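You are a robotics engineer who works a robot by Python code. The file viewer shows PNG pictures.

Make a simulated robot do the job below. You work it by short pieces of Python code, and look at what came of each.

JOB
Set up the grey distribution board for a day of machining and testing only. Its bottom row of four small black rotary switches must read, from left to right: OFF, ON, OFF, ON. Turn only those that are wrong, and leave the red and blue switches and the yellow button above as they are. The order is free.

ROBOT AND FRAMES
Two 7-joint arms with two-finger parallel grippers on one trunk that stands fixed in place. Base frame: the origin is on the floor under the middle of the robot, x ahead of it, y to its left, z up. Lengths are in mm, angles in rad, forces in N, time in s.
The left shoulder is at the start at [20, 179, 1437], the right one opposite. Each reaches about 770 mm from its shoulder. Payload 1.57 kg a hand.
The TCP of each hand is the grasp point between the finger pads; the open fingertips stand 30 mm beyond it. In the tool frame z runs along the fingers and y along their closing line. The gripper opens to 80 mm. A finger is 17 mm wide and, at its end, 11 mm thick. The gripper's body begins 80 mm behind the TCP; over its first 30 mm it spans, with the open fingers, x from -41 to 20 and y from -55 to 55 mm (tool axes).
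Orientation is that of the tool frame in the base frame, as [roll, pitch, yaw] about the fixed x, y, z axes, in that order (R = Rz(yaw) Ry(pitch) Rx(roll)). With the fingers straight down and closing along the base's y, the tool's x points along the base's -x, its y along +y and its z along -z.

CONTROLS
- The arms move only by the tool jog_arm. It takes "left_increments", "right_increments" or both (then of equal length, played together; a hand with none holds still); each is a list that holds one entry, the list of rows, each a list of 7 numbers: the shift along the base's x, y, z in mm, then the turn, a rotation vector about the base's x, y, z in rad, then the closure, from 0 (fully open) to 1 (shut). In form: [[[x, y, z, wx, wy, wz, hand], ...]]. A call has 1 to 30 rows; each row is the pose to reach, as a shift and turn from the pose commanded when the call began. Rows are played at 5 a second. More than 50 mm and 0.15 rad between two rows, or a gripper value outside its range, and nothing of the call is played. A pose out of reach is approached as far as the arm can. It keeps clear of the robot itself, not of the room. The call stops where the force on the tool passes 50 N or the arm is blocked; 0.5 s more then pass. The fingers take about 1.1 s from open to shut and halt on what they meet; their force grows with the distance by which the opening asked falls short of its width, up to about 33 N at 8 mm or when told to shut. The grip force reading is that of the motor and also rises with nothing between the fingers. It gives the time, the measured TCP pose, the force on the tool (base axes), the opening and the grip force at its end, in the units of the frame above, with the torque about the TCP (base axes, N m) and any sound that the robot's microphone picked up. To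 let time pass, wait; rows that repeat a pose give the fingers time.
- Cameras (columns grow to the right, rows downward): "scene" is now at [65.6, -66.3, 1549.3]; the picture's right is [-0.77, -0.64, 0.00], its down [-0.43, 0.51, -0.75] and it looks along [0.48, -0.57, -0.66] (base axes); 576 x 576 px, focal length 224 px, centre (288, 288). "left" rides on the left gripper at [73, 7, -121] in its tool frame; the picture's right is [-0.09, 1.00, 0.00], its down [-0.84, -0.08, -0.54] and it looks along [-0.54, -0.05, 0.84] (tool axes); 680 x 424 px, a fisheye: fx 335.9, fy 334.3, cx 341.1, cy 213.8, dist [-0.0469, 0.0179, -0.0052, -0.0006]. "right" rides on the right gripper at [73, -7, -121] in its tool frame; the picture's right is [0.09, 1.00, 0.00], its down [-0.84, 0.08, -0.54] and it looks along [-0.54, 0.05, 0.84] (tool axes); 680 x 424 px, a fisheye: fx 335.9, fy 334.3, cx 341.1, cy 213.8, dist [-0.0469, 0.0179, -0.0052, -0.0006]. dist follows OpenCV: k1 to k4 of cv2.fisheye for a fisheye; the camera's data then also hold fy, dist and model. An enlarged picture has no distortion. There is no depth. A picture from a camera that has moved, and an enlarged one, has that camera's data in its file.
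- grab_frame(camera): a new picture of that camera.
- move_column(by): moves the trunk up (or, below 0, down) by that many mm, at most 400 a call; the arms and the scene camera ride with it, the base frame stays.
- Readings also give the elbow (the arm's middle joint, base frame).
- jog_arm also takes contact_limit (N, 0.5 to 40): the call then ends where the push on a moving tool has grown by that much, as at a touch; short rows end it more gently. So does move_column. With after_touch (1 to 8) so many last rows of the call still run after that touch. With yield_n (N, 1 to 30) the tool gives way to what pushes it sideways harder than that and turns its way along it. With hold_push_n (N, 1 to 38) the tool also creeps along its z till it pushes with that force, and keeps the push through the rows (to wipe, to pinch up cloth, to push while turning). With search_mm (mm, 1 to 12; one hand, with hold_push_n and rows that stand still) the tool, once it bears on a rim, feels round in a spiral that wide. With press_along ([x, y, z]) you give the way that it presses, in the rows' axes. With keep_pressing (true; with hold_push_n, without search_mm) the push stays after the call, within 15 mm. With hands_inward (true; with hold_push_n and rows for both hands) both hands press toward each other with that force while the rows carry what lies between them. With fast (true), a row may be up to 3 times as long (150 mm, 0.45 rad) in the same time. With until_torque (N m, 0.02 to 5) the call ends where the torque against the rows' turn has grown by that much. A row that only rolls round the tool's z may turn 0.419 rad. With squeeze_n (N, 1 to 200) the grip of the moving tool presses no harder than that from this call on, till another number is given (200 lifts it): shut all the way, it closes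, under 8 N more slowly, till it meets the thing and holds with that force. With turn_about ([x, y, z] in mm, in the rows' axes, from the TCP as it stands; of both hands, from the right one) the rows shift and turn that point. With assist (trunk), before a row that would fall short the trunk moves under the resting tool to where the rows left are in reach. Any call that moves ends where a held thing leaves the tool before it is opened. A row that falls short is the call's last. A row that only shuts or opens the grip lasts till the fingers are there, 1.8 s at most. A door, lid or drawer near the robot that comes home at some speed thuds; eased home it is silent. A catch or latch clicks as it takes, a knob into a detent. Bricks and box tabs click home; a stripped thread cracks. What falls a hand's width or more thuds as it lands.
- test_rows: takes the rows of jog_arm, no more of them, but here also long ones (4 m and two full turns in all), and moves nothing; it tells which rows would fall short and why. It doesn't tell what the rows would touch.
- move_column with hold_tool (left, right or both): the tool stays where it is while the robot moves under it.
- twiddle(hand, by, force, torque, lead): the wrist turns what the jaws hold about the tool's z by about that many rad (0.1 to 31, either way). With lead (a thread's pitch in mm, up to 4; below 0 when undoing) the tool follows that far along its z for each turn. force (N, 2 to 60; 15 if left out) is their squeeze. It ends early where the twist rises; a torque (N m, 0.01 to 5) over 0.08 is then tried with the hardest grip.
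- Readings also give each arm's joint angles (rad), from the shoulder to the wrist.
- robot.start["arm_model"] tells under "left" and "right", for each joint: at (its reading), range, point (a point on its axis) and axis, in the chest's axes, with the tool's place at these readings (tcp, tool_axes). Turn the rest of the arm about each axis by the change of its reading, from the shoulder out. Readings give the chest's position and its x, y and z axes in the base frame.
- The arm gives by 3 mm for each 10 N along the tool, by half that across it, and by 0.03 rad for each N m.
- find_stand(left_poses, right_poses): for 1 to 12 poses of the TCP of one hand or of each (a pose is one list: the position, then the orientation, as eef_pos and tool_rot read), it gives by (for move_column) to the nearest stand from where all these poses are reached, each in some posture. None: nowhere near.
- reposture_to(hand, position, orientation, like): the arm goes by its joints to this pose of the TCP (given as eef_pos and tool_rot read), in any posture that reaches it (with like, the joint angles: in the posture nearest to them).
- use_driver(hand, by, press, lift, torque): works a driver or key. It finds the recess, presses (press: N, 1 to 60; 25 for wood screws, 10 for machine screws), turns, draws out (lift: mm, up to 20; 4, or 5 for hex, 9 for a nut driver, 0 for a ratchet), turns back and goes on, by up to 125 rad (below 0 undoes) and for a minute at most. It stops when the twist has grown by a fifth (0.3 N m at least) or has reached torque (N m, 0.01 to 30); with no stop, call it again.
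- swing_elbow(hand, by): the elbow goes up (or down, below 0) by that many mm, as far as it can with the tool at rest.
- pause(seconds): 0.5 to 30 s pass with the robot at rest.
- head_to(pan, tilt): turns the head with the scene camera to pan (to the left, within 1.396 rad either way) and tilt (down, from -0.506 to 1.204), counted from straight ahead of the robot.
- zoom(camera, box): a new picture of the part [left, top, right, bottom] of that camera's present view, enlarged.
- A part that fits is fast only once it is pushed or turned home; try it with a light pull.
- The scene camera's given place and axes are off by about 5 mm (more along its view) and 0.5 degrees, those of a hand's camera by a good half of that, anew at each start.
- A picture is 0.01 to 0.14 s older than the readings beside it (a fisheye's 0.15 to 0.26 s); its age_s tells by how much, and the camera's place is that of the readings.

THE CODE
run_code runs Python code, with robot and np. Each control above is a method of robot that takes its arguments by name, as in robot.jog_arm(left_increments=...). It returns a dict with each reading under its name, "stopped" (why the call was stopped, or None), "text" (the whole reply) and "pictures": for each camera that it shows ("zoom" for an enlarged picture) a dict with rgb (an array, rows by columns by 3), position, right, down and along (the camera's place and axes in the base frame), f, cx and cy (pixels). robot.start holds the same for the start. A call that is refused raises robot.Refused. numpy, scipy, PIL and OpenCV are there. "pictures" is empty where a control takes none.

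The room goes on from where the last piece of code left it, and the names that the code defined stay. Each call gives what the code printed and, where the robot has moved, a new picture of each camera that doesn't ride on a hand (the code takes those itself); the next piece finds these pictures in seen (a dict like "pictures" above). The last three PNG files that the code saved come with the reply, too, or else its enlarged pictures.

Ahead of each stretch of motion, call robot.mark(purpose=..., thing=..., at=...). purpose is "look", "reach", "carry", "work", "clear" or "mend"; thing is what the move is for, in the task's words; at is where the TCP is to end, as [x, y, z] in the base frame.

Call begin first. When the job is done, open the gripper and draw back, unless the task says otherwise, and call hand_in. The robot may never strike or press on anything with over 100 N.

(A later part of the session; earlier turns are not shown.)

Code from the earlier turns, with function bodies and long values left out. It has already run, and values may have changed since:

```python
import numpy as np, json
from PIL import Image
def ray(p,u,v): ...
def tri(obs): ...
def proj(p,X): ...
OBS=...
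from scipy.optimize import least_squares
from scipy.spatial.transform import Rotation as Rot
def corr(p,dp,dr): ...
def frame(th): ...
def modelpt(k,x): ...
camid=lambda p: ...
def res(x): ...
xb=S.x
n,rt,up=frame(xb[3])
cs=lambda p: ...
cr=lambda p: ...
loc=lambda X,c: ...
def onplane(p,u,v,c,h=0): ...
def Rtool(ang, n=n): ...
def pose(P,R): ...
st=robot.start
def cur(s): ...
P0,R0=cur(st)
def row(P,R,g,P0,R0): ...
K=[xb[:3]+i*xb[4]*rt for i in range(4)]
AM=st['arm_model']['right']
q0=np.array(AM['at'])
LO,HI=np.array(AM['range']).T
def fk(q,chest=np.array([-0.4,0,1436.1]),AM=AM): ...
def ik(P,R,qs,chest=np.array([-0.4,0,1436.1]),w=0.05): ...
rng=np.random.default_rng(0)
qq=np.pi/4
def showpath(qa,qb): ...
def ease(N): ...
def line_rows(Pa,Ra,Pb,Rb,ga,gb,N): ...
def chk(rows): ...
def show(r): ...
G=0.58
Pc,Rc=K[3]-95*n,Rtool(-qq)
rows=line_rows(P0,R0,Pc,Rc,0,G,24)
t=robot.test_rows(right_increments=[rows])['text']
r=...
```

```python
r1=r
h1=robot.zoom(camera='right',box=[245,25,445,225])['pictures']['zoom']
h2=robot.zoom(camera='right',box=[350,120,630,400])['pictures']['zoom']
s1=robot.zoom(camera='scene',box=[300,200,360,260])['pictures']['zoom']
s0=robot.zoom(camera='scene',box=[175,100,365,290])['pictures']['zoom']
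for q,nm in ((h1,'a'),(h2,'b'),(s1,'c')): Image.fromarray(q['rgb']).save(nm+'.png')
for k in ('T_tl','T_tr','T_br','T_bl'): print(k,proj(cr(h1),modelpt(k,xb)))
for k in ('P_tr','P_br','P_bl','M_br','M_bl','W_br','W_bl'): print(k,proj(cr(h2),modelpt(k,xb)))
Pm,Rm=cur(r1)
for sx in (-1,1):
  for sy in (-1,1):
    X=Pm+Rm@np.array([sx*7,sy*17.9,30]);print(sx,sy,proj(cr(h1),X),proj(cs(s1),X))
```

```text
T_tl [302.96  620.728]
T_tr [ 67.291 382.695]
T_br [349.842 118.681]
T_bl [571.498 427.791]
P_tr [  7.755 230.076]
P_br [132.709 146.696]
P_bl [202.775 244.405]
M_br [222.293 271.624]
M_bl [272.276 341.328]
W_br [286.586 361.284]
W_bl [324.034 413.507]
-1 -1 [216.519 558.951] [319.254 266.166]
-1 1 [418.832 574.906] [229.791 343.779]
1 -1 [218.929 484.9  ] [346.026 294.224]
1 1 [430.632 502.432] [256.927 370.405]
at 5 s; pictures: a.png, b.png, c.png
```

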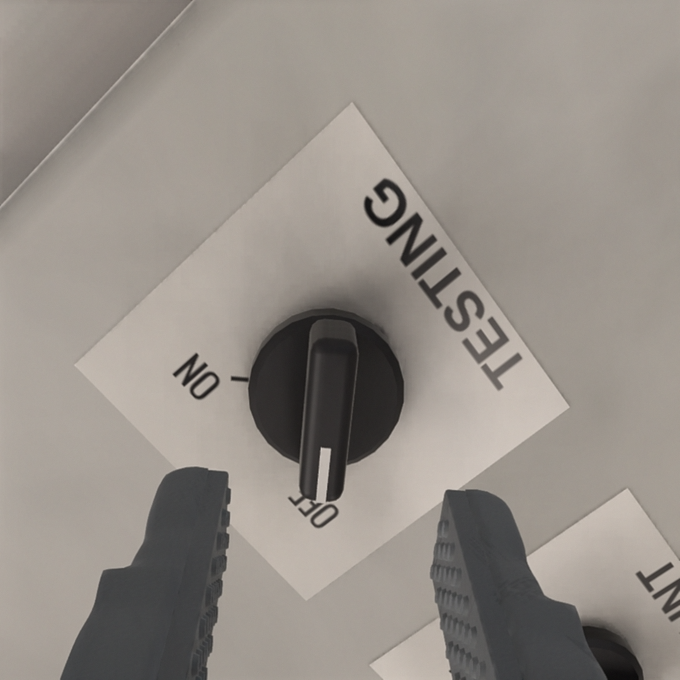

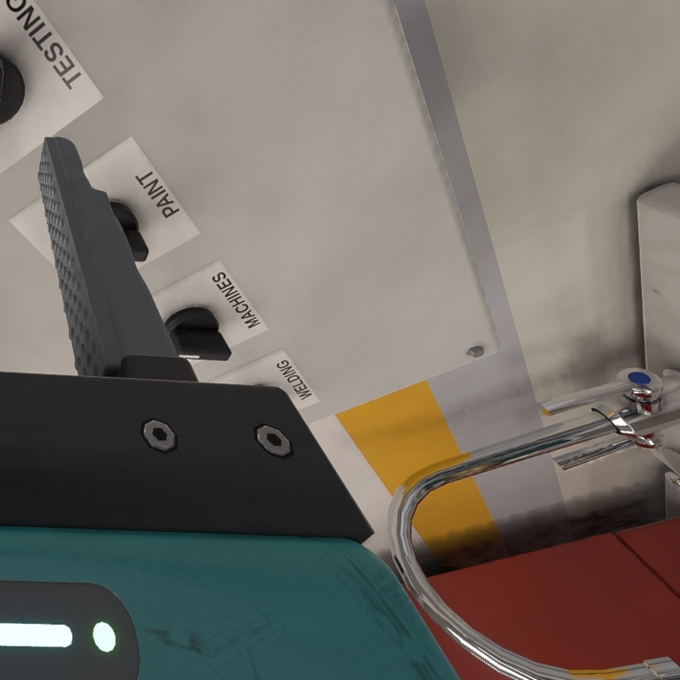

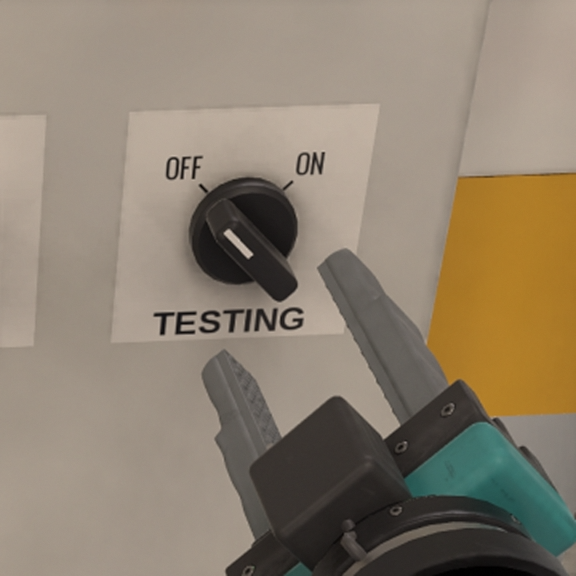

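```python
OB=[]  # (cam id, picture, key, u, v, sigma)
for k,o in OBS.items():
    if k[0] in 'WMPT':
        for p,u,v in o: OB.append((camid(p),p,k,u,v,1.0))
for k,u,v in (('T_tl',307,601),('T_tr',74,364.5),('T_br',352,101),('T_bl',569.5,407),('P_br',628.5,488),('P_tr',369,664)): OB.append((1,h1,k,u,v,1.5))
for k,u,v in (('P_tr',9,220),('P_br',132,136.5),('P_bl',200,233),('M_br',219,260.5),('M_bl',269,329),('W_br',283,349),('W_bl',320,401)): OB.append((1,h2,k,u,v,1.5))
TIPS=[(1,h1,r1,1,-1,229,472,2),(1,h1,r1,1,1,444,490,2),(0,s1,r1,-1,-1,317,267,2),(0,s1,r1,-1,1,223,349,2)]
def res2(x):
    r=[]
    for c,p,k,u,v,s in OB:
        q=corr(p,x[7+6*c:10+6*c],x[10+6*c:13+6*c]);r+=list((proj(q,modelpt(k,x))-[u,v])/s)
    for c,p,rr,sx,sy,u,v,s in TIPS:
        q=corr(p,x[7+6*c:10+6*c],x[10+6*c:13+6*c]);Pm,Rm=cur(rr)
        r+=list((proj(q,Pm+Rm@np.array([sx*x[25],sy*(rr['right_finger_gap']/2+x[26]),x[27]]))-[u,v])/s)
    for c,s in enumerate((1,.6,.6)):
        r+=list(x[7+6*c:10+6*c]/(np.array([3.5,3.5,6])*s))+list(x[10+6*c:13+6*c]/(0.006*s))
    r+=[(x[25]-7)/1.5,x[26]/1,(x[27]-30)/0.7]
    return np.array(r)
S=least_squares(res2,np.r_[xb,7,0,30]);x2=S.x
print(x2[:7],np.degrees(x2[3]));print(x2[7:25].reshape(3,6),x2[25:]);print(np.sqrt(np.mean(S.fun**2)))
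n2,rt2,_=frame(x2[3]);K2=[x2[:3]+i*x2[4]*rt2 for i in range(4)]
print(K2,[loc(K2[i],K[i]) for i in range(4)])
C=np.linalg.inv(S.jac.T@S.jac);sm=rng.multivariate_normal(x2,C,500)
print(np.std([loc(s[:3]+3*s[4]*frame(s[3])[1],K2[3]) for s in sm],axis=0))
q=qq
seq=[(3,42,-q),(3,42,0),(3,42,q/2),(3,42,q),(3,42,q+.1),(3,80,q),(2,80,q),(2,42,q),(2,42,0),(2,42,-q),(2,80,-q),(1,80,0),(0,80,q),(0,42,q),(0,42,0),(0,42,-q),(0,140,-q)]
print(robot.test_rows(right_increments=[[row(K2[i]-d*n2,Rtool(a,n2),0.5,Pc,Rc) for i,d,a in seq]])['text'])
qn=np.array(r1['right_joint angles'])
for a in (-q,0,q/2,q):
    qn,e=ik(K2[3]-42*n2,Rtool(a,n2),qn);print(a,qn,e,fk(qn)[2][3])
```

```text
[ 647.848 -442.484 1219.524   -0.788  110.39    82.873   82.774] -45.15762473017708
[[ 0.199 -0.233  7.991  0.004  0.006  0.001]
 [-2.827  0.902 -2.993 -0.003  0.002  0.005]
 [ 2.027  1.668 -3.315 -0.001 -0.001 -0.003]] [ 7.737  0.618 30.187]
0.5321032891996345
[array([ 647.848, -442.484, 1219.524]), array([ 569.576, -520.326, 1219.524]), array([ 491.304, -598.169, 1219.524]), array([ 413.032, -676.011, 1219.524])] [array([ 0.107, -0.347, -6.042]), array([ 0.804, -0.347, -5.523]), array([ 1.501, -0.347, -5.003]), array([ 2.198, -0.347, -4.484])]
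[0.282 0.314 0.638]
every row is in reach
-0.7853981633974483 [ 0.486  1.54  -1.264  1.543 -0.618 -1.046  1.732] 6.306688487128672e-06 [  43.941 -469.421 1408.405]
0 [ 0.332  1.538 -1.104  1.543 -0.621 -1.043  2.512] 0.0018757510382475672 [  42.979 -469.404 1407.419]
0.39269908169872414 [-0.109  1.523 -0.638  1.543 -0.633 -1.028  2.881] 0.0027606748914945412 [  38.847 -469.246 1403.071]
0.7853981633974483 [-0.528  1.264  0.072  1.543 -0.745 -0.846  3.002] 3.9138479052694374e-05 [   0.646 -457.415 1347.644]
at 5 s; pictures: scene
```

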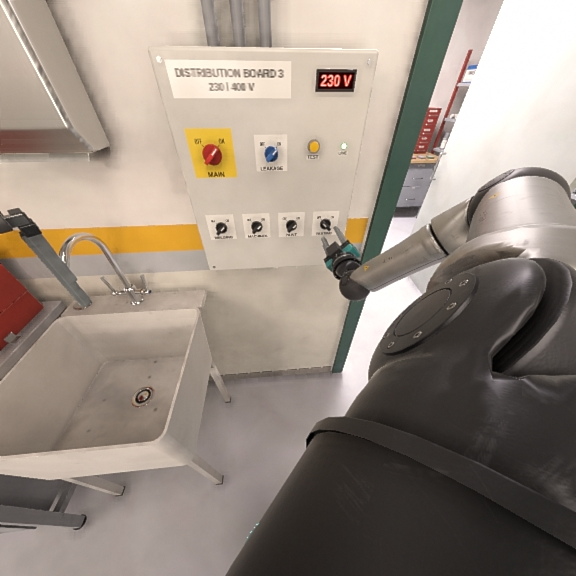

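```python
n,rt,K=n2,rt2,K2
qa=np.array(r1['right_joint angles'])
for qs in ([-0.49,0.76,0.47,1.74,-0.76,-0.58,0.85],[-0.1,0.9,-0.1,1.74,-0.76,-0.8,1.0],[0.2,0.9,-0.6,1.74,-0.76,-0.8,1.0]):
    qb,e=ik(K[3]-85*n,Rtool(-qq,n),np.array(qs));print(qb,e,fk(qb)[2][3])
    for s in np.linspace(0,1,6):
        p,R,pts=fk(qa+(qb-qa)*s);print('   ',loc(p+30*R[:,2],K[3]).round())
# self-motion at several depths
def jac(q):
    p,R,_=fk(q);J=np.zeros((6,7))
    for i in range(7):
        d=q.copy();d[i]+=1e-5;p2,R2,_=fk(d);J[:,i]=np.r_[p2-p,300*Rot.from_matrix(R2@R.T).as_rotvec()]/1e-5
    return J
for d in (100,80,65,42):
    q,e=ik(K[3]-d*n,Rtool(-qq,n),qa);print('d',d,q,fk(q)[2][3])
    v0=None
    for it in range(60):
        v=np.linalg.svd(jac(q))[2][-1]
        if v0 is None:
            if fk(q+0.01*v)[2][3][2]>fk(q)[2][3][2]: v=-v
        elif v@v0<0:v=-v
        v0=v;q,e=ik(K[3]-d*n,Rtool(-qq,n),q+0.06*v)
        if it%12==11: print('    ',q,fk(q)[2][3].round())
```

```text
[-0.49   0.766  0.471  1.739 -0.76  -0.58   0.847] 1.0228574809279744e-07 [ -52.818 -390.244 1246.885]
    [-2.  0. 70.]
    [-107.  -18.   67.]
    [-166.  -20.   69.]
    [-170.  -12.   64.]
    [-113.   -5.   53.]
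    [ 0. -0. 55.]
[-0.573  0.886  0.411  1.739 -0.789 -0.68   1.019] 1.406522401441308e-05 [ -53.889 -411.773 1274.558]
    [-2.  0. 70.]
    [-93. -17.  67.]
    [-144.  -22.   69.]
    [-147.  -19.   65.]
    [-98. -12.  56.]
    [-0. -0. 55.]
[-0.645  1.731 -0.366  1.739 -0.532 -1.284  1.882] 0.003010631744421524 [  62.622 -468.271 1449.321]
    [-2.  0. 70.]
    [ 8.  4. 66.]
    [12.  7. 63.]
    [12.  8. 60.]
    [ 8.  6. 57.]
    [-0. -0. 55.]
d 100 [ 0.417  1.641 -1.326  1.801 -0.61  -1.254  1.749] [  28.728 -471.59  1432.572]
     [ 0.941  1.641 -1.817  1.801 -0.627 -1.231  1.716] [  21. -472. 1426.]
     [ 1.47   1.664 -2.302  1.801 -0.649 -1.2    1.671] [  12. -471. 1418.]
     [ 1.783  1.706 -2.566  1.801 -0.673 -1.164  1.621] [   1. -470. 1408.]
     [ 1.783  1.706 -2.566  1.801 -0.673 -1.164  1.621] [   1. -470. 1408.]
     [ 1.783  1.706 -2.566  1.801 -0.673 -1.164  1.621] [   1. -470. 1408.]
d 80 [ 0.437  1.611 -1.302  1.717 -0.608 -1.183  1.743] [  33.06  -471.239 1425.174]
     [ 0.956  1.61  -1.801  1.717 -0.618 -1.171  1.724] [  29. -471. 1422.]
     [ 1.477  1.623 -2.296  1.717 -0.631 -1.154  1.699] [  24. -471. 1417.]
     [ 1.773  1.644 -2.566  1.717 -0.644 -1.136  1.672] [  18. -471. 1412.]
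     [ 1.773  1.644 -2.566  1.717 -0.644 -1.136  1.672] [  18. -471. 1412.]
     [ 1.773  1.644 -2.566  1.717 -0.644 -1.136  1.672] [  18. -471. 1412.]
d 65 [ 0.455  1.585 -1.285  1.651 -0.61  -1.13   1.738] [  36.891 -470.739 1418.959]
     [ 0.967  1.585 -1.791  1.651 -0.613 -1.125  1.732] [  36. -471. 1418.]
     [ 1.481  1.589 -2.295  1.651 -0.618 -1.12   1.723] [  34. -471. 1416.]
     [ 1.76   1.596 -2.566  1.651 -0.622 -1.114  1.714] [  32. -471. 1414.]
     [ 1.76   1.596 -2.566  1.651 -0.622 -1.114  1.714] [  32. -471. 1414.]
     [ 1.76   1.596 -2.566  1.651 -0.622 -1.114  1.714] [  32. -471. 1414.]
d 42 [ 0.486  1.54  -1.264  1.543 -0.618 -1.046  1.732] [  43.941 -469.421 1408.405]
     [-0.011  1.528 -0.744  1.543 -0.629 -1.032  1.71 ] [  40. -469. 1404.]
     [-0.466  1.459 -0.205  1.543 -0.666 -0.983  1.633] [  27. -468. 1389.]
     [-0.477  1.12   0.186  1.543 -0.783 -0.738  1.272] [ -12. -444. 1315.]
     [-0.295  0.784  0.429  1.543 -0.749 -0.469  0.79 ] [ -13. -393. 1239.]
     [-0.143  0.574  0.601  1.543 -0.476 -0.314  0.228] [   9. -351. 1199.]
at 5 s; pictures: none, as the robot has not moved
```

```python
D=43
Pn,Rn=K[3]-D*n,Rtool(-qq,n)
rows=line_rows(Pc,Rc,Pn,Rn,G,G,7);print(chk(rows))
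r=robot.jog_arm(right_increments=[rows],contact_limit=8);show(r)
Pc,Rc=Pn,Rn
print(loc(cur(r)[0],K[3]))
h=robot.zoom(camera='right',box=[265,85,425,245])['pictures']['zoom'];Image.fromarray(h['rgb']).save('a.png')
```

```text
(np.float64(12.577002476128305), np.float64(0.00104716426685496))
time: 7.9
right_eef_pos: [382.6, -646.0, 1219.9]
right_tool_rot: [-1.572, 0.785, -2.36]
right_force: [0.6, 0.0, 0.0]
right_ft_torque: [0.0, 0.0, -0.01]
right_finger_gap: 35.8
right_grip_force: 0.1
right_joint angles: [0.471, 1.545, -1.253, 1.552, -0.616, -1.051, 1.73]
right_elbow: [42.0, -470.3, 1411.0]
right joints allow a turn about the tool's z of: [1.222, -4.712]
trunk travel left (down, up): [-490.0, 80.0]
chest position: [-0.4, 0.0, 1436.1]
[ 0.415  0.376 42.739]
at 8 s; pictures: scene, a.png
```

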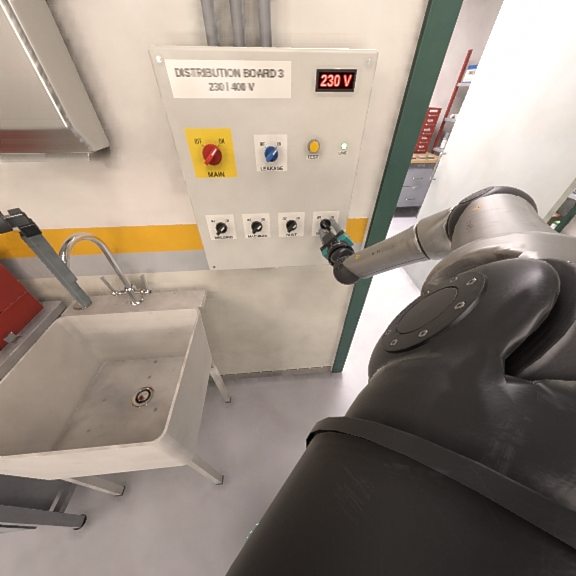

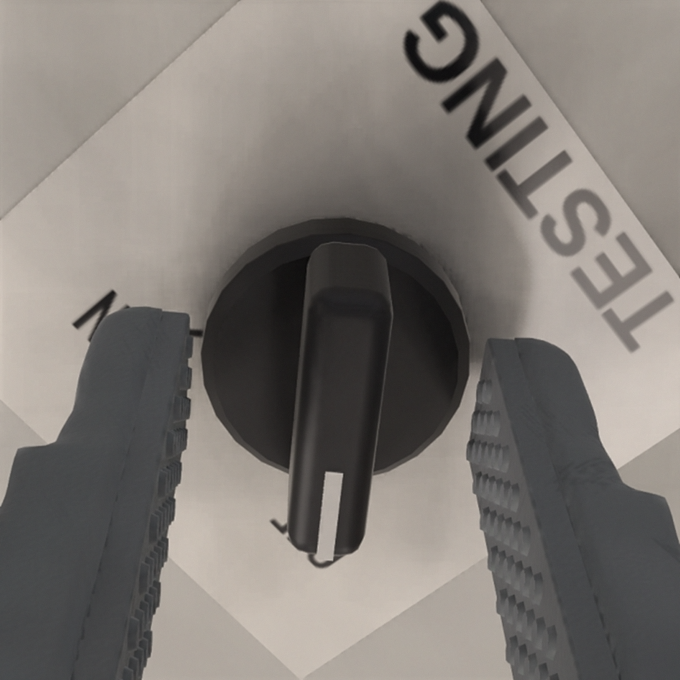

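```python
r=robot.swing_elbow(hand='right',by=-150);show(r)
print(loc(cur(r)[0],K[3]))
q=qq
seq=[(3,D,0),(3,D,q/2),(3,D,q),(3,D,q+.1),(3,80,q),(2,80,q),(2,D,q),(2,D,0),(2,D,-q),(2,80,-q),(1,80,0),(0,80,q),(0,D,q),(0,D,0),(0,D,-q),(0,140,-q)]
print(robot.test_rows(right_increments=[[row(K[i]-d*n,Rtool(a,n),0.5,Pc,Rc) for i,d,a in seq]])['text'])
h=robot.zoom(camera='right',box=[265,85,425,245])['pictures']['zoom'];Image.fromarray(h['rgb']).save('a.png')
```

```text
time: 10.8
right_eef_pos: [382.9, -645.5, 1219.9]
right_tool_rot: [-1.573, 0.782, -2.361]
right_force: [0.3, 0.0, -0.7]
right_ft_torque: [0.0, 0.0, -0.03]
right_finger_gap: 35.8
right_grip_force: 0.0
right_joint angles: [-0.36, 0.873, 0.367, 1.553, -0.778, -0.548, 0.937]
right_elbow: [-20.0, -406.5, 1259.3]
trunk travel left (down, up): [-490.0, 80.0]
chest position: [-0.5, 0.0, 1436.1]
[-0.15   0.376 42.882]
every row is in reach
at 11 s; pictures: scene, a.png
```

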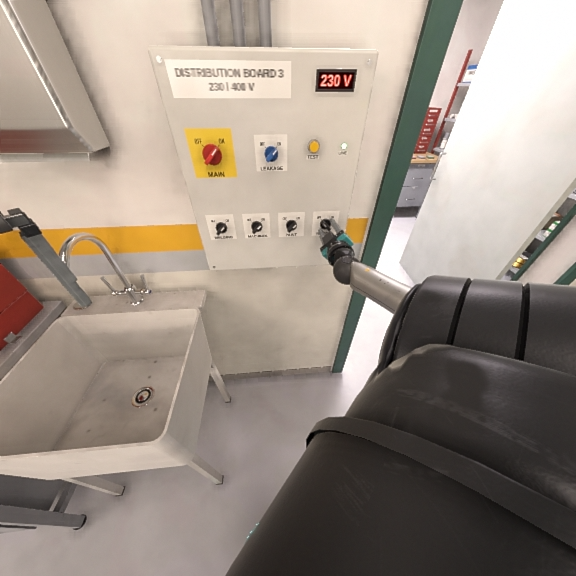

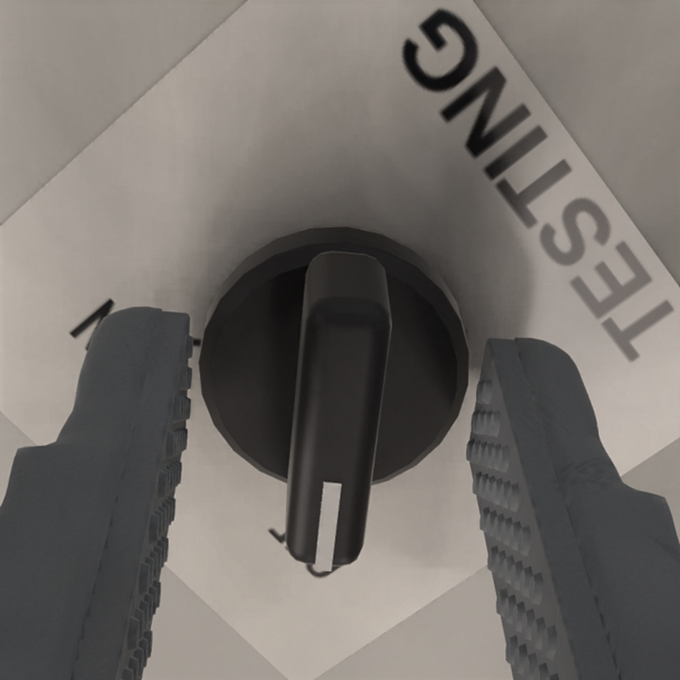

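```python
def grip_turn(sign,name):
    global Rc
    robot.mark(purpose='work',thing=name,at=[float(v) for v in Pc])
    r=robot.jog_arm(right_increments=[[[0,0,0,0,0,0,1.0]]]);show(r)
    if r['stopped'] or not 4<r['right_finger_gap']<14 or np.linalg.norm(r['right_force'])>12:
        print('NOT TURNED');return r
    Rn=Rot.from_rotvec(sign*np.pi/2*n).as_matrix()@Rc
    rows=line_rows(Pc,Rc,Pc,Rn,1,1,14)
    r=robot.jog_arm(right_increments=[rows],until_torque=0.9);show(r)
    Rc=Rn
    return r
def toolang(r):
    x=-cur(r)[1][:,0];return np.degrees(np.arctan2(x@rt,x@up))
r=grip_turn(+1,'TESTING switch (fourth black rotary switch) to ON');print(r['stopped'],toolang(r),loc(cur(r)[0],K[3]))
h=robot.zoom(camera='right',box=[235,55,455,275])['pictures']['zoom'];Image.fromarray(h['rgb']).save('a.png')
```

```text
time: 11.5
right_eef_pos: [381.9, -645.1, 1220.3]
right_tool_rot: [-1.573, 0.782, -2.36]
right_force: [0.9, 1.0, 0.3]
right_mean force: [0.49, 0.36, 0.06]
right_ft_torque: [-0.01, 0.01, 0.03]
right_finger_gap: 9.7
right_grip_force: 32.9
right_joint angles: [-0.361, 0.874, 0.365, 1.553, -0.778, -0.548, 0.941]
right_elbow: [-20.0, -407.1, 1260.1]
right joints allow a turn about the tool's z of: [6.283, -4.712]
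trunk travel left (down, up): [-490.0, 80.0]
chest position: [-0.2, 0.0, 1436.1]
time: 14.6
right_eef_pos: [383.1, -643.4, 1218.9]
right_tool_rot: [1.571, 0.786, 0.785]
right_force: [0.2, 5.0, 1.2]
right_ft_torque: [0.12, 0.32, 0.42]
right_finger_gap: 9.7
right_grip_force: 33.4
right_joint angles: [-0.096, 0.51, 0.658, 1.548, -0.307, -0.283, 1.545]
right_elbow: [18.6, -335.0, 1191.3]
right joints allow a turn about the tool's z of: [4.887, -6.283]
trunk travel left (down, up): [-490.0, 80.0]
chest position: [0.5, 0.5, 1436.6]
heard: click
None 44.9654380028799 [-1.773 -0.624 44.23 ]
at 15 s; pictures: scene, a.png
```

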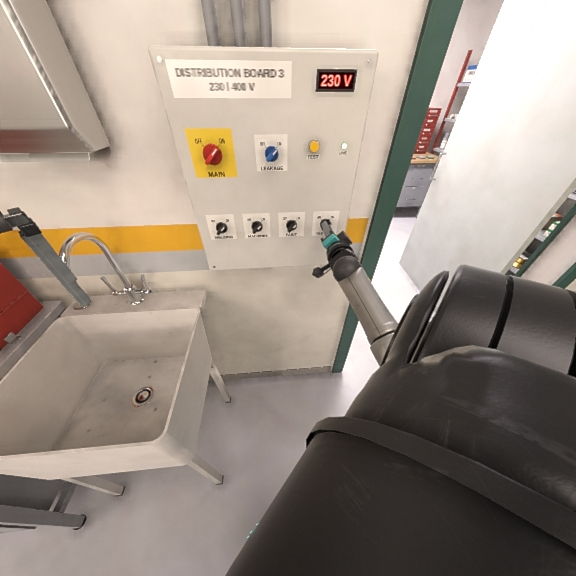

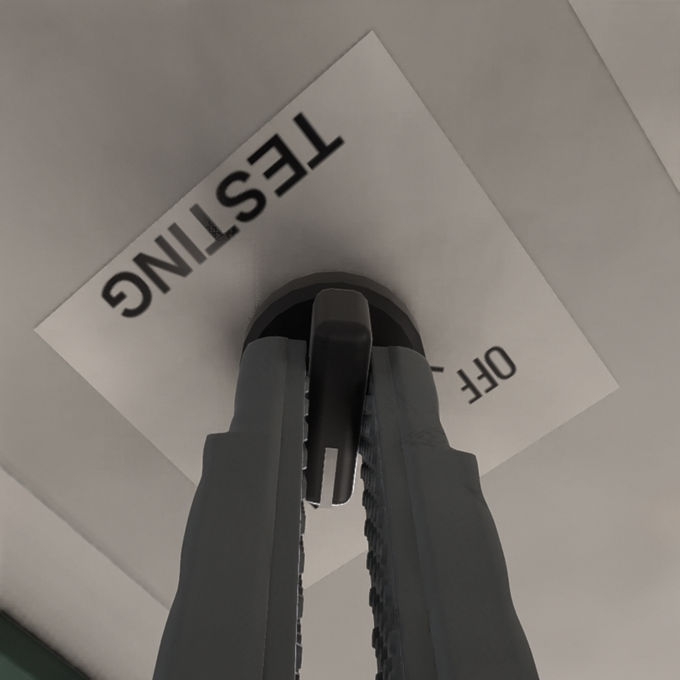

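```python
def sm(t): t=np.clip(t,0,1);return 0.5-0.5*np.cos(np.pi*t)
def release(i,name,d=75,N=4):
    global Pc
    Pn=Pc-(d-loc(Pc,K[i])[2])*n
    robot.mark(purpose='clear',thing=name,at=[float(v) for v in Pn])
    rows=[[0,0,0,0,0,0,G]]+line_rows(Pc,Rc,Pn,Rc,G,G,N)
    r=robot.jog_arm(right_increments=[rows]);Pc=Pn;return r
def hop_rows(Pn,Rn,N1,N2,ov):
    dP=Pn-Pc;dn=(dP@n)*n;dl=dP-dn;rv=Rot.from_matrix(Rn@Rc.T).as_rotvec()
    return [[float(v) for v in np.r_[dl*sm(k/N1)+dn*sm((k-(N1-ov))/N2),rv*sm(k/N1),G]] for k in range(1,N1+N2-ov+1)]
r=release(3,'TESTING switch (fourth black rotary switch)');show(r);print(loc(cur(r)[0],K[3]))
hT=robot.zoom(camera='right',box=[235,35,455,255])['pictures']['zoom'];Image.fromarray(hT['rgb']).save('a.png');rT=r
Pn,Rn=K[2]-D*n,Rtool(qq,n)
rows=hop_rows(Pn,Rn,8,6,2)
t=robot.test_rows(right_increments=[rows])['text'];print(t)
if not r['stopped'] and 'every row' in t:
    robot.mark(purpose='reach',thing='PAINT switch (third black rotary switch)',at=[float(v) for v in Pn])
    r=robot.jog_arm(right_increments=[rows]);show(r);Pc,Rc=Pn,Rn
    print(loc(cur(r)[0],K[2]),toolang(r))
    hP=robot.zoom(camera='right',box=[235,55,455,275])['pictures']['zoom'];Image.fromarray(hP['rgb']).save('b.png');rP=r
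```

```text
time: 16.8
right_eef_pos: [358.7, -623.2, 1219.1]
right_tool_rot: [1.572, 0.784, 0.787]
right_force: [-0.1, 0.0, -0.3]
right_ft_torque: [-0.01, 0.01, 0.01]
right_finger_gap: 33.7
right_grip_force: 0.0
right_joint angles: [-0.197, 0.443, 0.695, 1.698, -0.295, -0.321, 1.534]
right_elbow: [-10.1, -322.1, 1179.9]
right joints allow a turn about the tool's z of: [4.887, -6.109]
trunk travel left (down, up): [-489.0, 81.0]
chest position: [-0.2, 0.2, 1436.2]
[ 1.284 -0.424 75.758]
every row is in reach
time: 19.4
right_eef_pos: [460.2, -568.8, 1217.8]
right_tool_rot: [1.571, 0.784, 0.787]
right_force: [0.7, 0.5, 0.6]
right_ft_torque: [-0.03, 0.0, 0.0]
right_finger_gap: 33.7
right_grip_force: 0.0
right_joint angles: [0.154, 0.297, 0.545, 1.574, -0.545, -0.375, 1.473]
right_elbow: [86.6, -280.4, 1169.6]
right joints allow a turn about the tool's z of: [4.887, -5.934]
trunk travel left (down, up): [-489.0, 81.0]
chest position: [-0.1, 0.1, 1436.0]
[ 1.345 -1.724 42.757] 45.07983745469463
at 19 s; pictures: scene, a.png, b.png
```

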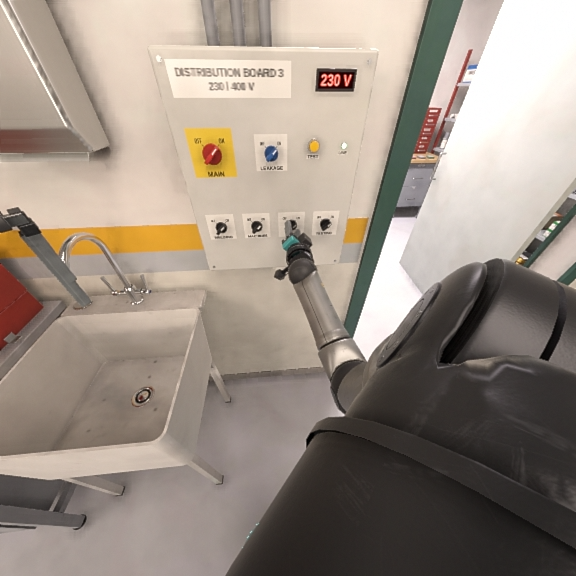

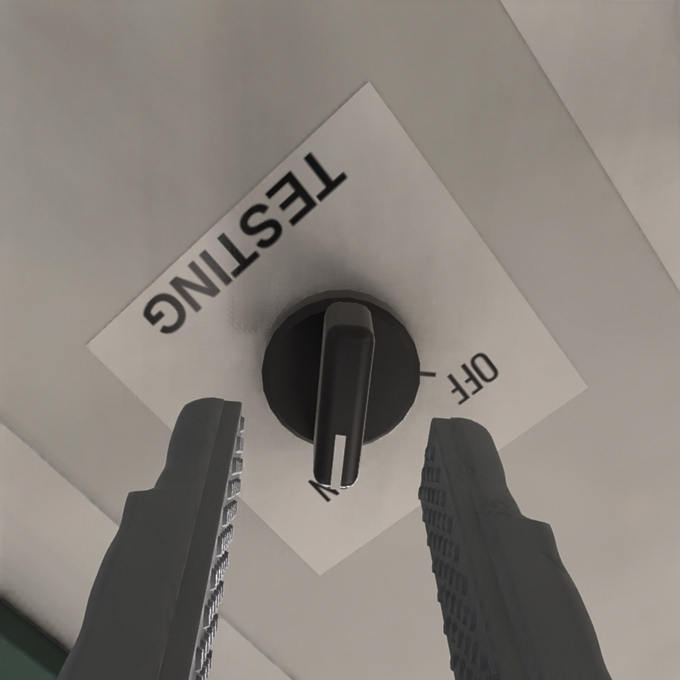

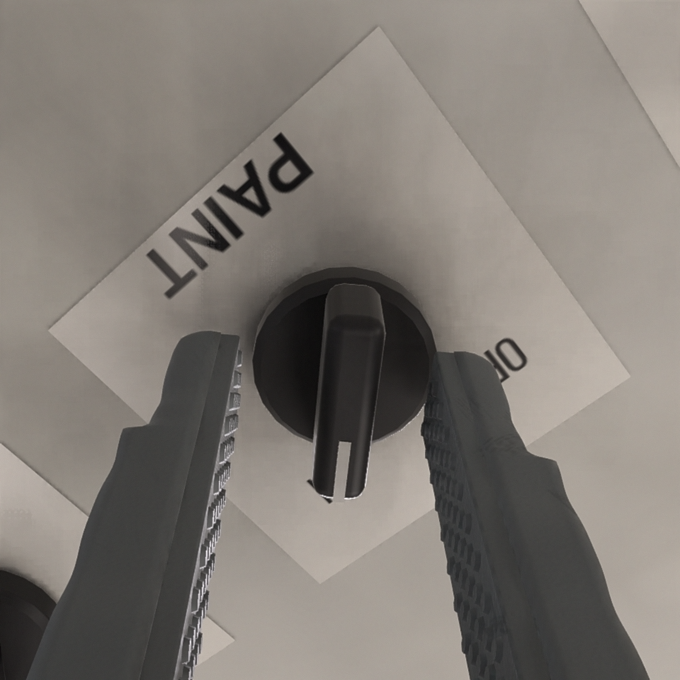

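```python
def grip_turn(sign,name,shift):
    global Rc
    Rn=Rot.from_rotvec(sign*(np.pi/2-0.01)*n).as_matrix()@Rc
    rows=line_rows(Pc,Rc,Pc,Rn,1,1,14)
    t=robot.test_rows(right_increments=[rows])['text'];print(t)
    assert 'every row' in t
    robot.mark(purpose='work',thing=name,at=[float(v) for v in Pc])
    s=[float(v) for v in shift]
    r=robot.jog_arm(right_increments=[[s+[0,0,0,0.72],s+[0,0,0,1.0]]]);show(r)
    if r['stopped'] or not 4<r['right_finger_gap']<14 or np.linalg.norm(r['right_force'])>12:
        print('NOT TURNED');return r
    r=robot.jog_arm(right_increments=[rows],until_torque=0.9);show(r)
    Rc=Rn
    return r
r=grip_turn(-1,'PAINT switch (third black rotary switch) to OFF',-1.3*rt+1.5*up);print(r['stopped'],toolang(r),loc(cur(r)[0],K[2]))
h=robot.zoom(camera='right',box=[235,55,455,275])['pictures']['zoom'];Image.fromarray(h['rgb']).save('a.png')
```

```text
every row is in reach
time: 20.3
right_eef_pos: [461.2, -568.2, 1220.5]
right_tool_rot: [1.571, 0.784, 0.787]
right_force: [-1.2, 0.3, 0.0]
right_ft_torque: [0.0, 0.03, -0.01]
right_finger_gap: 9.9
right_grip_force: 32.9
right_joint angles: [0.157, 0.298, 0.539, 1.578, -0.543, -0.384, 1.47]
right_elbow: [85.8, -278.9, 1167.9]
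right joints allow a turn about the tool's z of: [4.887, -5.934]
trunk travel left (down, up): [-489.0, 81.0]
chest position: [-0.2, 0.1, 1436.1]
time: 23.4
right_eef_pos: [461.6, -567.7, 1220.5]
right_tool_rot: [-1.568, 0.798, -2.356]
right_force: [-2.0, 1.9, -0.1]
right_ft_torque: [-0.06, -0.08, 0.07]
right_finger_gap: 9.9
right_grip_force: 33.1
right_joint angles: [-0.01, 0.731, 0.12, 1.578, -0.754, -0.703, 0.682]
right_elbow: [41.5, -374.6, 1220.1]
right joints allow a turn about the tool's z of: [6.283, -4.363]
trunk travel left (down, up): [-489.0, 81.0]
chest position: [-0.3, 0.4, 1435.8]
heard: click
None -44.277843708614924 [-0.424  0.976 42.55 ]
at 23 s; pictures: scene, a.png
```

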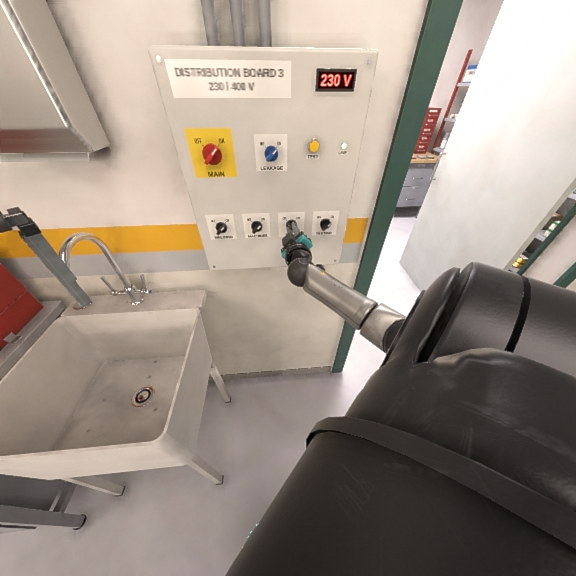

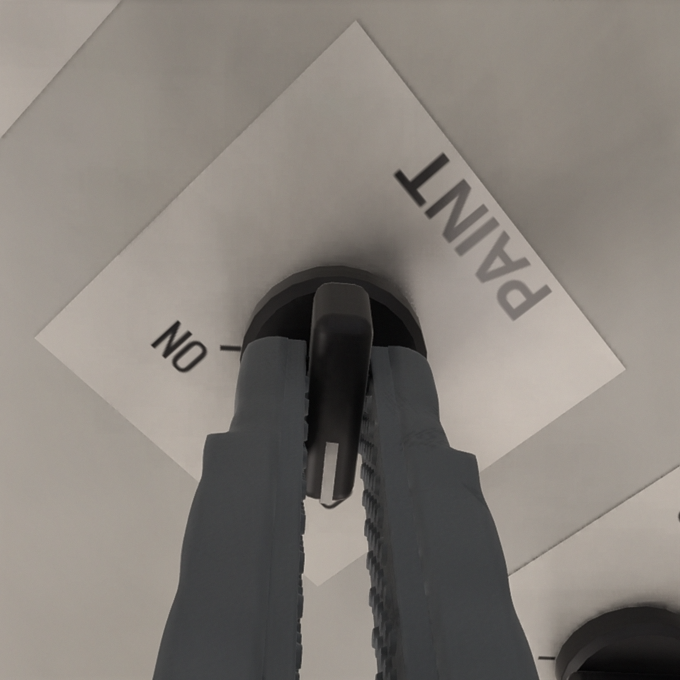

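```python
Pc=Pc-1.3*rt+1.5*up
r=release(2,'PAINT switch (third black rotary switch)',d=78);show(r);print(loc(cur(r)[0],K[2]))
h=robot.zoom(camera='right',box=[235,35,455,255])['pictures']['zoom'];Image.fromarray(h['rgb']).save('a.png')
Pn,Rn=K[0]-(D+0.5)*n,Rtool(qq,n)
rows=hop_rows(Pn,Rn,18,6,3);print(chk(rows))
t=robot.test_rows(right_increments=[rows+[row(Pn,Rtool(-qq,n),G,Pc,Rc)]])['text'];print(t)
if not r['stopped'] and 'every row' in t:
    robot.mark(purpose='reach',thing='WELDING switch (first black rotary switch)',at=[float(v) for v in Pn])
    r=robot.jog_arm(right_increments=[rows]);show(r);Pc,Rc=Pn,Rn
    print(loc(cur(r)[0],K[0]),toolang(r))
    hW=robot.zoom(camera='right',box=[235,55,455,275])['pictures']['zoom'];Image.fromarray(hW['rgb']).save('b.png');rW=r
```

```text
time: 25.2
right_eef_pos: [435.4, -543.8, 1221.1]
right_tool_rot: [-1.569, 0.799, -2.357]
right_force: [-0.7, 0.0, -0.6]
right_ft_torque: [-0.01, 0.01, -0.01]
right_finger_gap: 33.9
right_grip_force: 0.0
right_joint angles: [-0.136, 0.723, 0.15, 1.738, -0.747, -0.791, 0.672]
right_elbow: [19.5, -374.9, 1216.5]
right joints allow a turn about the tool's z of: [6.283, -4.363]
trunk travel left (down, up): [-489.0, 81.0]
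chest position: [-0.2, 0.2, 1436.0]
[ 1.3    1.576 77.971]
(np.float64(19.0565708768516), np.float64(0.1355147189285864))
every row is in reach
time: 29.7
right_eef_pos: [617.2, -412.6, 1219.7]
right_tool_rot: [1.568, 0.787, 0.775]
right_force: [0.0, -0.6, -0.6]
right_ft_torque: [0.02, -0.01, -0.03]
right_finger_gap: 33.9
right_grip_force: 0.1
right_joint angles: [0.59, 0.098, 0.159, 1.11, -1.388, -0.618, 2.121]
right_elbow: [201.7, -211.3, 1214.0]
right joints allow a turn about the tool's z of: [0.873, -5.585]
trunk travel left (down, up): [-489.0, 81.0]
chest position: [-0.1, 0.2, 1436.1]
[ 0.658  0.176 42.801] 44.90738388330824
at 30 s; pictures: scene, a.png, b.png
```

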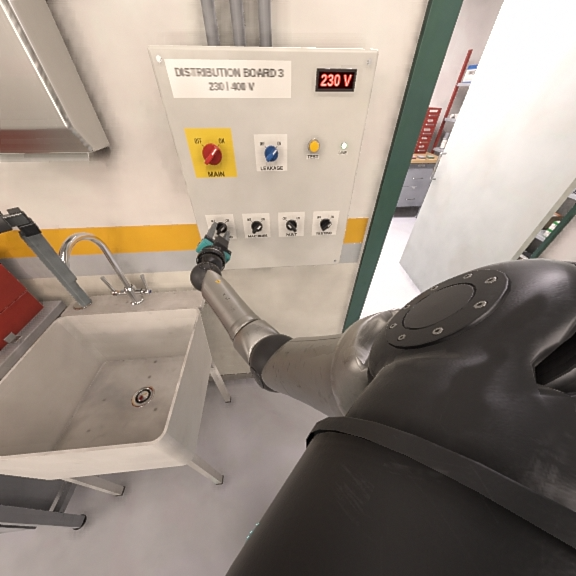

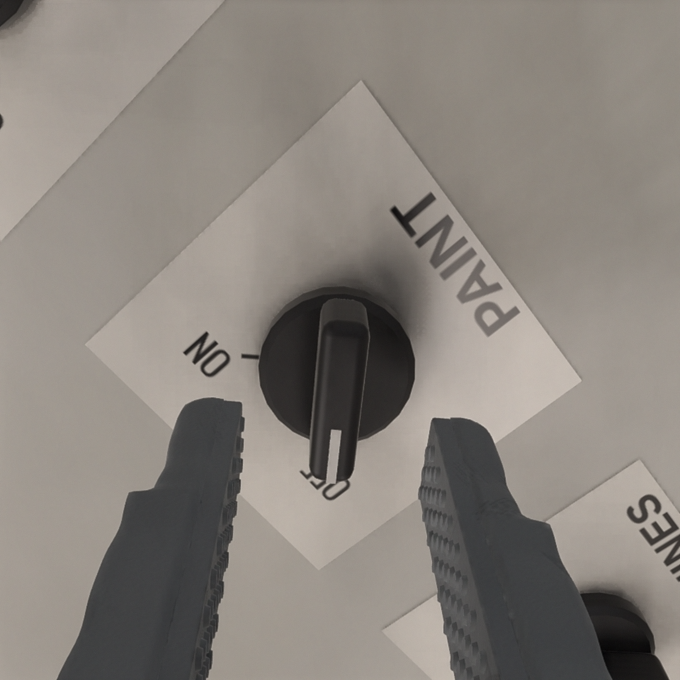

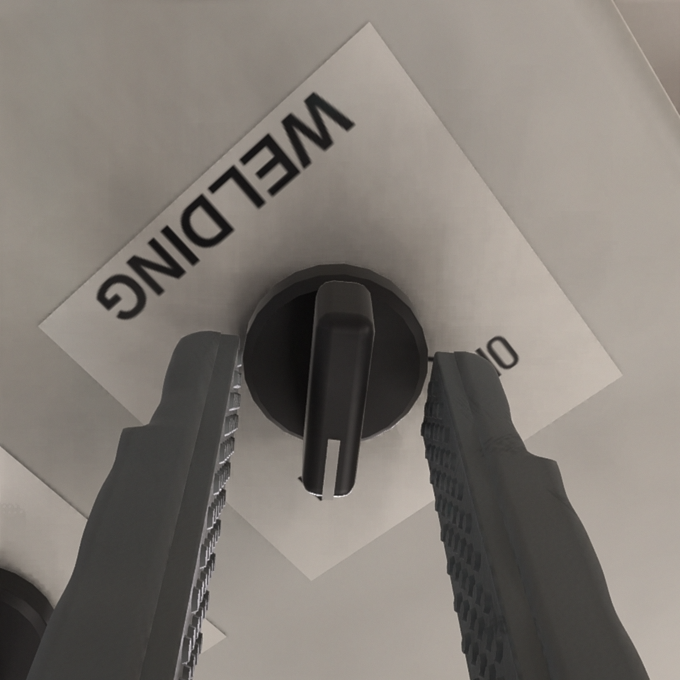

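```python
r=grip_turn(-1,'WELDING switch (first black rotary switch) to OFF',np.zeros(3));print(r['stopped'],toolang(r),loc(cur(r)[0],K[0]))
h=robot.zoom(camera='right',box=[235,55,455,275])['pictures']['zoom'];Image.fromarray(h['rgb']).save('a.png')
```

```text
every row is in reach
time: 30.7
right_eef_pos: [617.0, -412.7, 1219.4]
right_tool_rot: [1.568, 0.787, 0.777]
right_force: [0.5, 0.2, 1.1]
right_mean force: [-0.21, -0.07, -0.05]
right_ft_torque: [-0.01, -0.01, 0.0]
right_finger_gap: 9.8
right_grip_force: 33.5
right_joint angles: [0.59, 0.099, 0.159, 1.108, -1.388, -0.618, 2.121]
right_elbow: [201.7, -211.3, 1214.0]
right joints allow a turn about the tool's z of: [0.873, -5.585]
trunk travel left (down, up): [-489.0, 81.0]
chest position: [-0.3, 0.1, 1436.1]
time: 33.9
right_eef_pos: [616.9, -412.8, 1219.3]
right_tool_rot: [-1.566, 0.796, -2.35]
right_force: [-1.1, 0.3, 1.3]
right_ft_torque: [0.09, 0.05, 0.26]
right_finger_gap: 9.8
right_grip_force: 33.4
right_joint angles: [0.579, 0.202, -0.01, 1.114, -1.251, -0.714, 0.604]
right_elbow: [200.8, -236.8, 1212.5]
right joints allow a turn about the tool's z of: [2.443, -4.014]
trunk travel left (down, up): [-489.0, 81.0]
chest position: [-0.6, 0.3, 1436.1]
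heard: click
None -44.39141350460153 [ 1.012 -0.224 42.87 ]
at 34 s; pictures: scene, a.png
```

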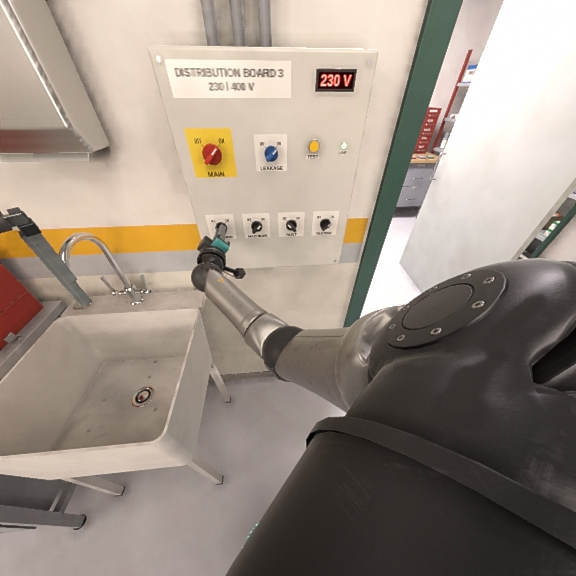

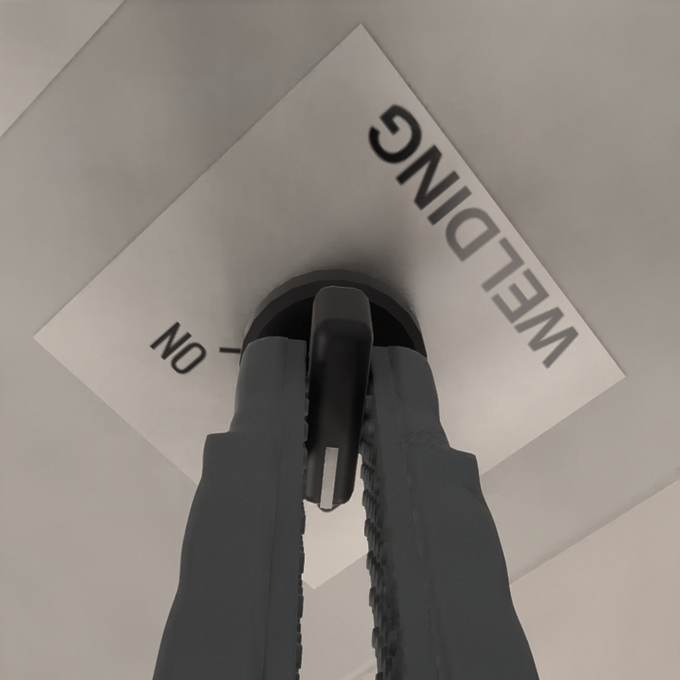

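```python
Pn=Pc-140*n
rows=[[0,0,0,0,0,0,G]]+line_rows(Pc,Rc,Pn,Rc,G,0,9)
t=robot.test_rows(right_increments=[rows])['text'];print(t)
assert 'every row' in t
robot.mark(purpose='clear',thing='WELDING switch and the distribution board',at=[float(v) for v in Pn])
r=robot.jog_arm(right_increments=[rows]);show(r);Pc=Pn
f1=robot.zoom(camera='scene',box=[197,150,349,302])['pictures']['zoom']
f0=robot.zoom(camera='scene',box=[175,100,365,290])['pictures']['zoom']
Image.fromarray(f1['rgb']).save('a.png');Image.fromarray(np.hstack([s0['rgb'],f0['rgb']])).save('b.png')
```

```text
every row is in reach
time: 36.8
right_eef_pos: [519.0, -313.8, 1219.9]
right_tool_rot: [-1.572, 0.795, -2.36]
right_force: [0.2, -0.1, -0.1]
right_ft_torque: [0.01, 0.0, -0.01]
right_finger_gap: 78.3
right_grip_force: 0.0
right_joint angles: [0.208, 0.026, -0.075, 1.705, -1.251, -0.918, 0.36]
right_elbow: [107.3, -186.3, 1156.0]
right joints allow a turn about the tool's z of: [1.745, -4.712]
trunk travel left (down, up): [-489.0, 81.0]
chest position: [-0.1, 0.2, 1436.1]
at 37 s; pictures: scene, a.png, b.png
```

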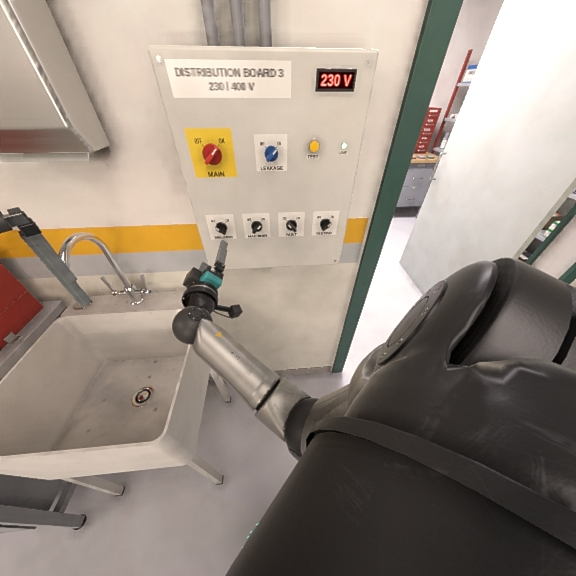

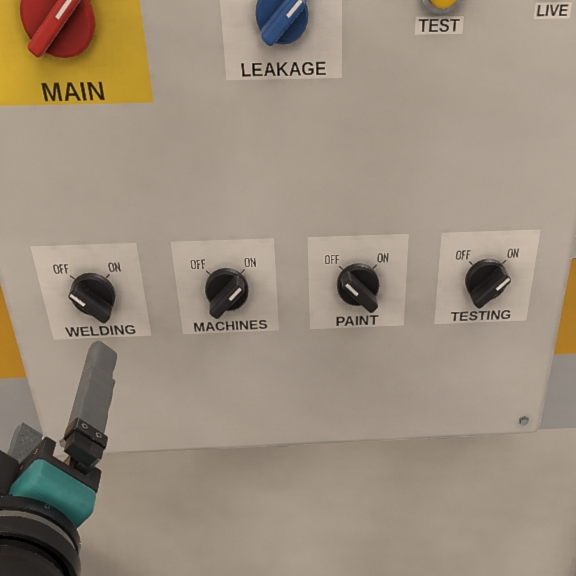

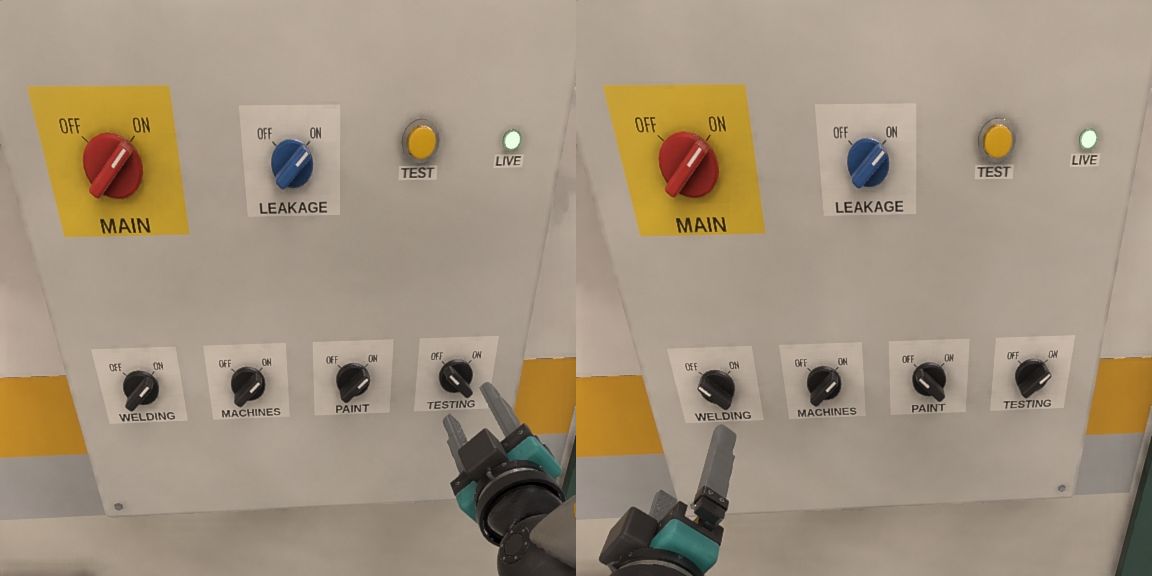

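Request:
hand_in()

```text
Handed in.
```

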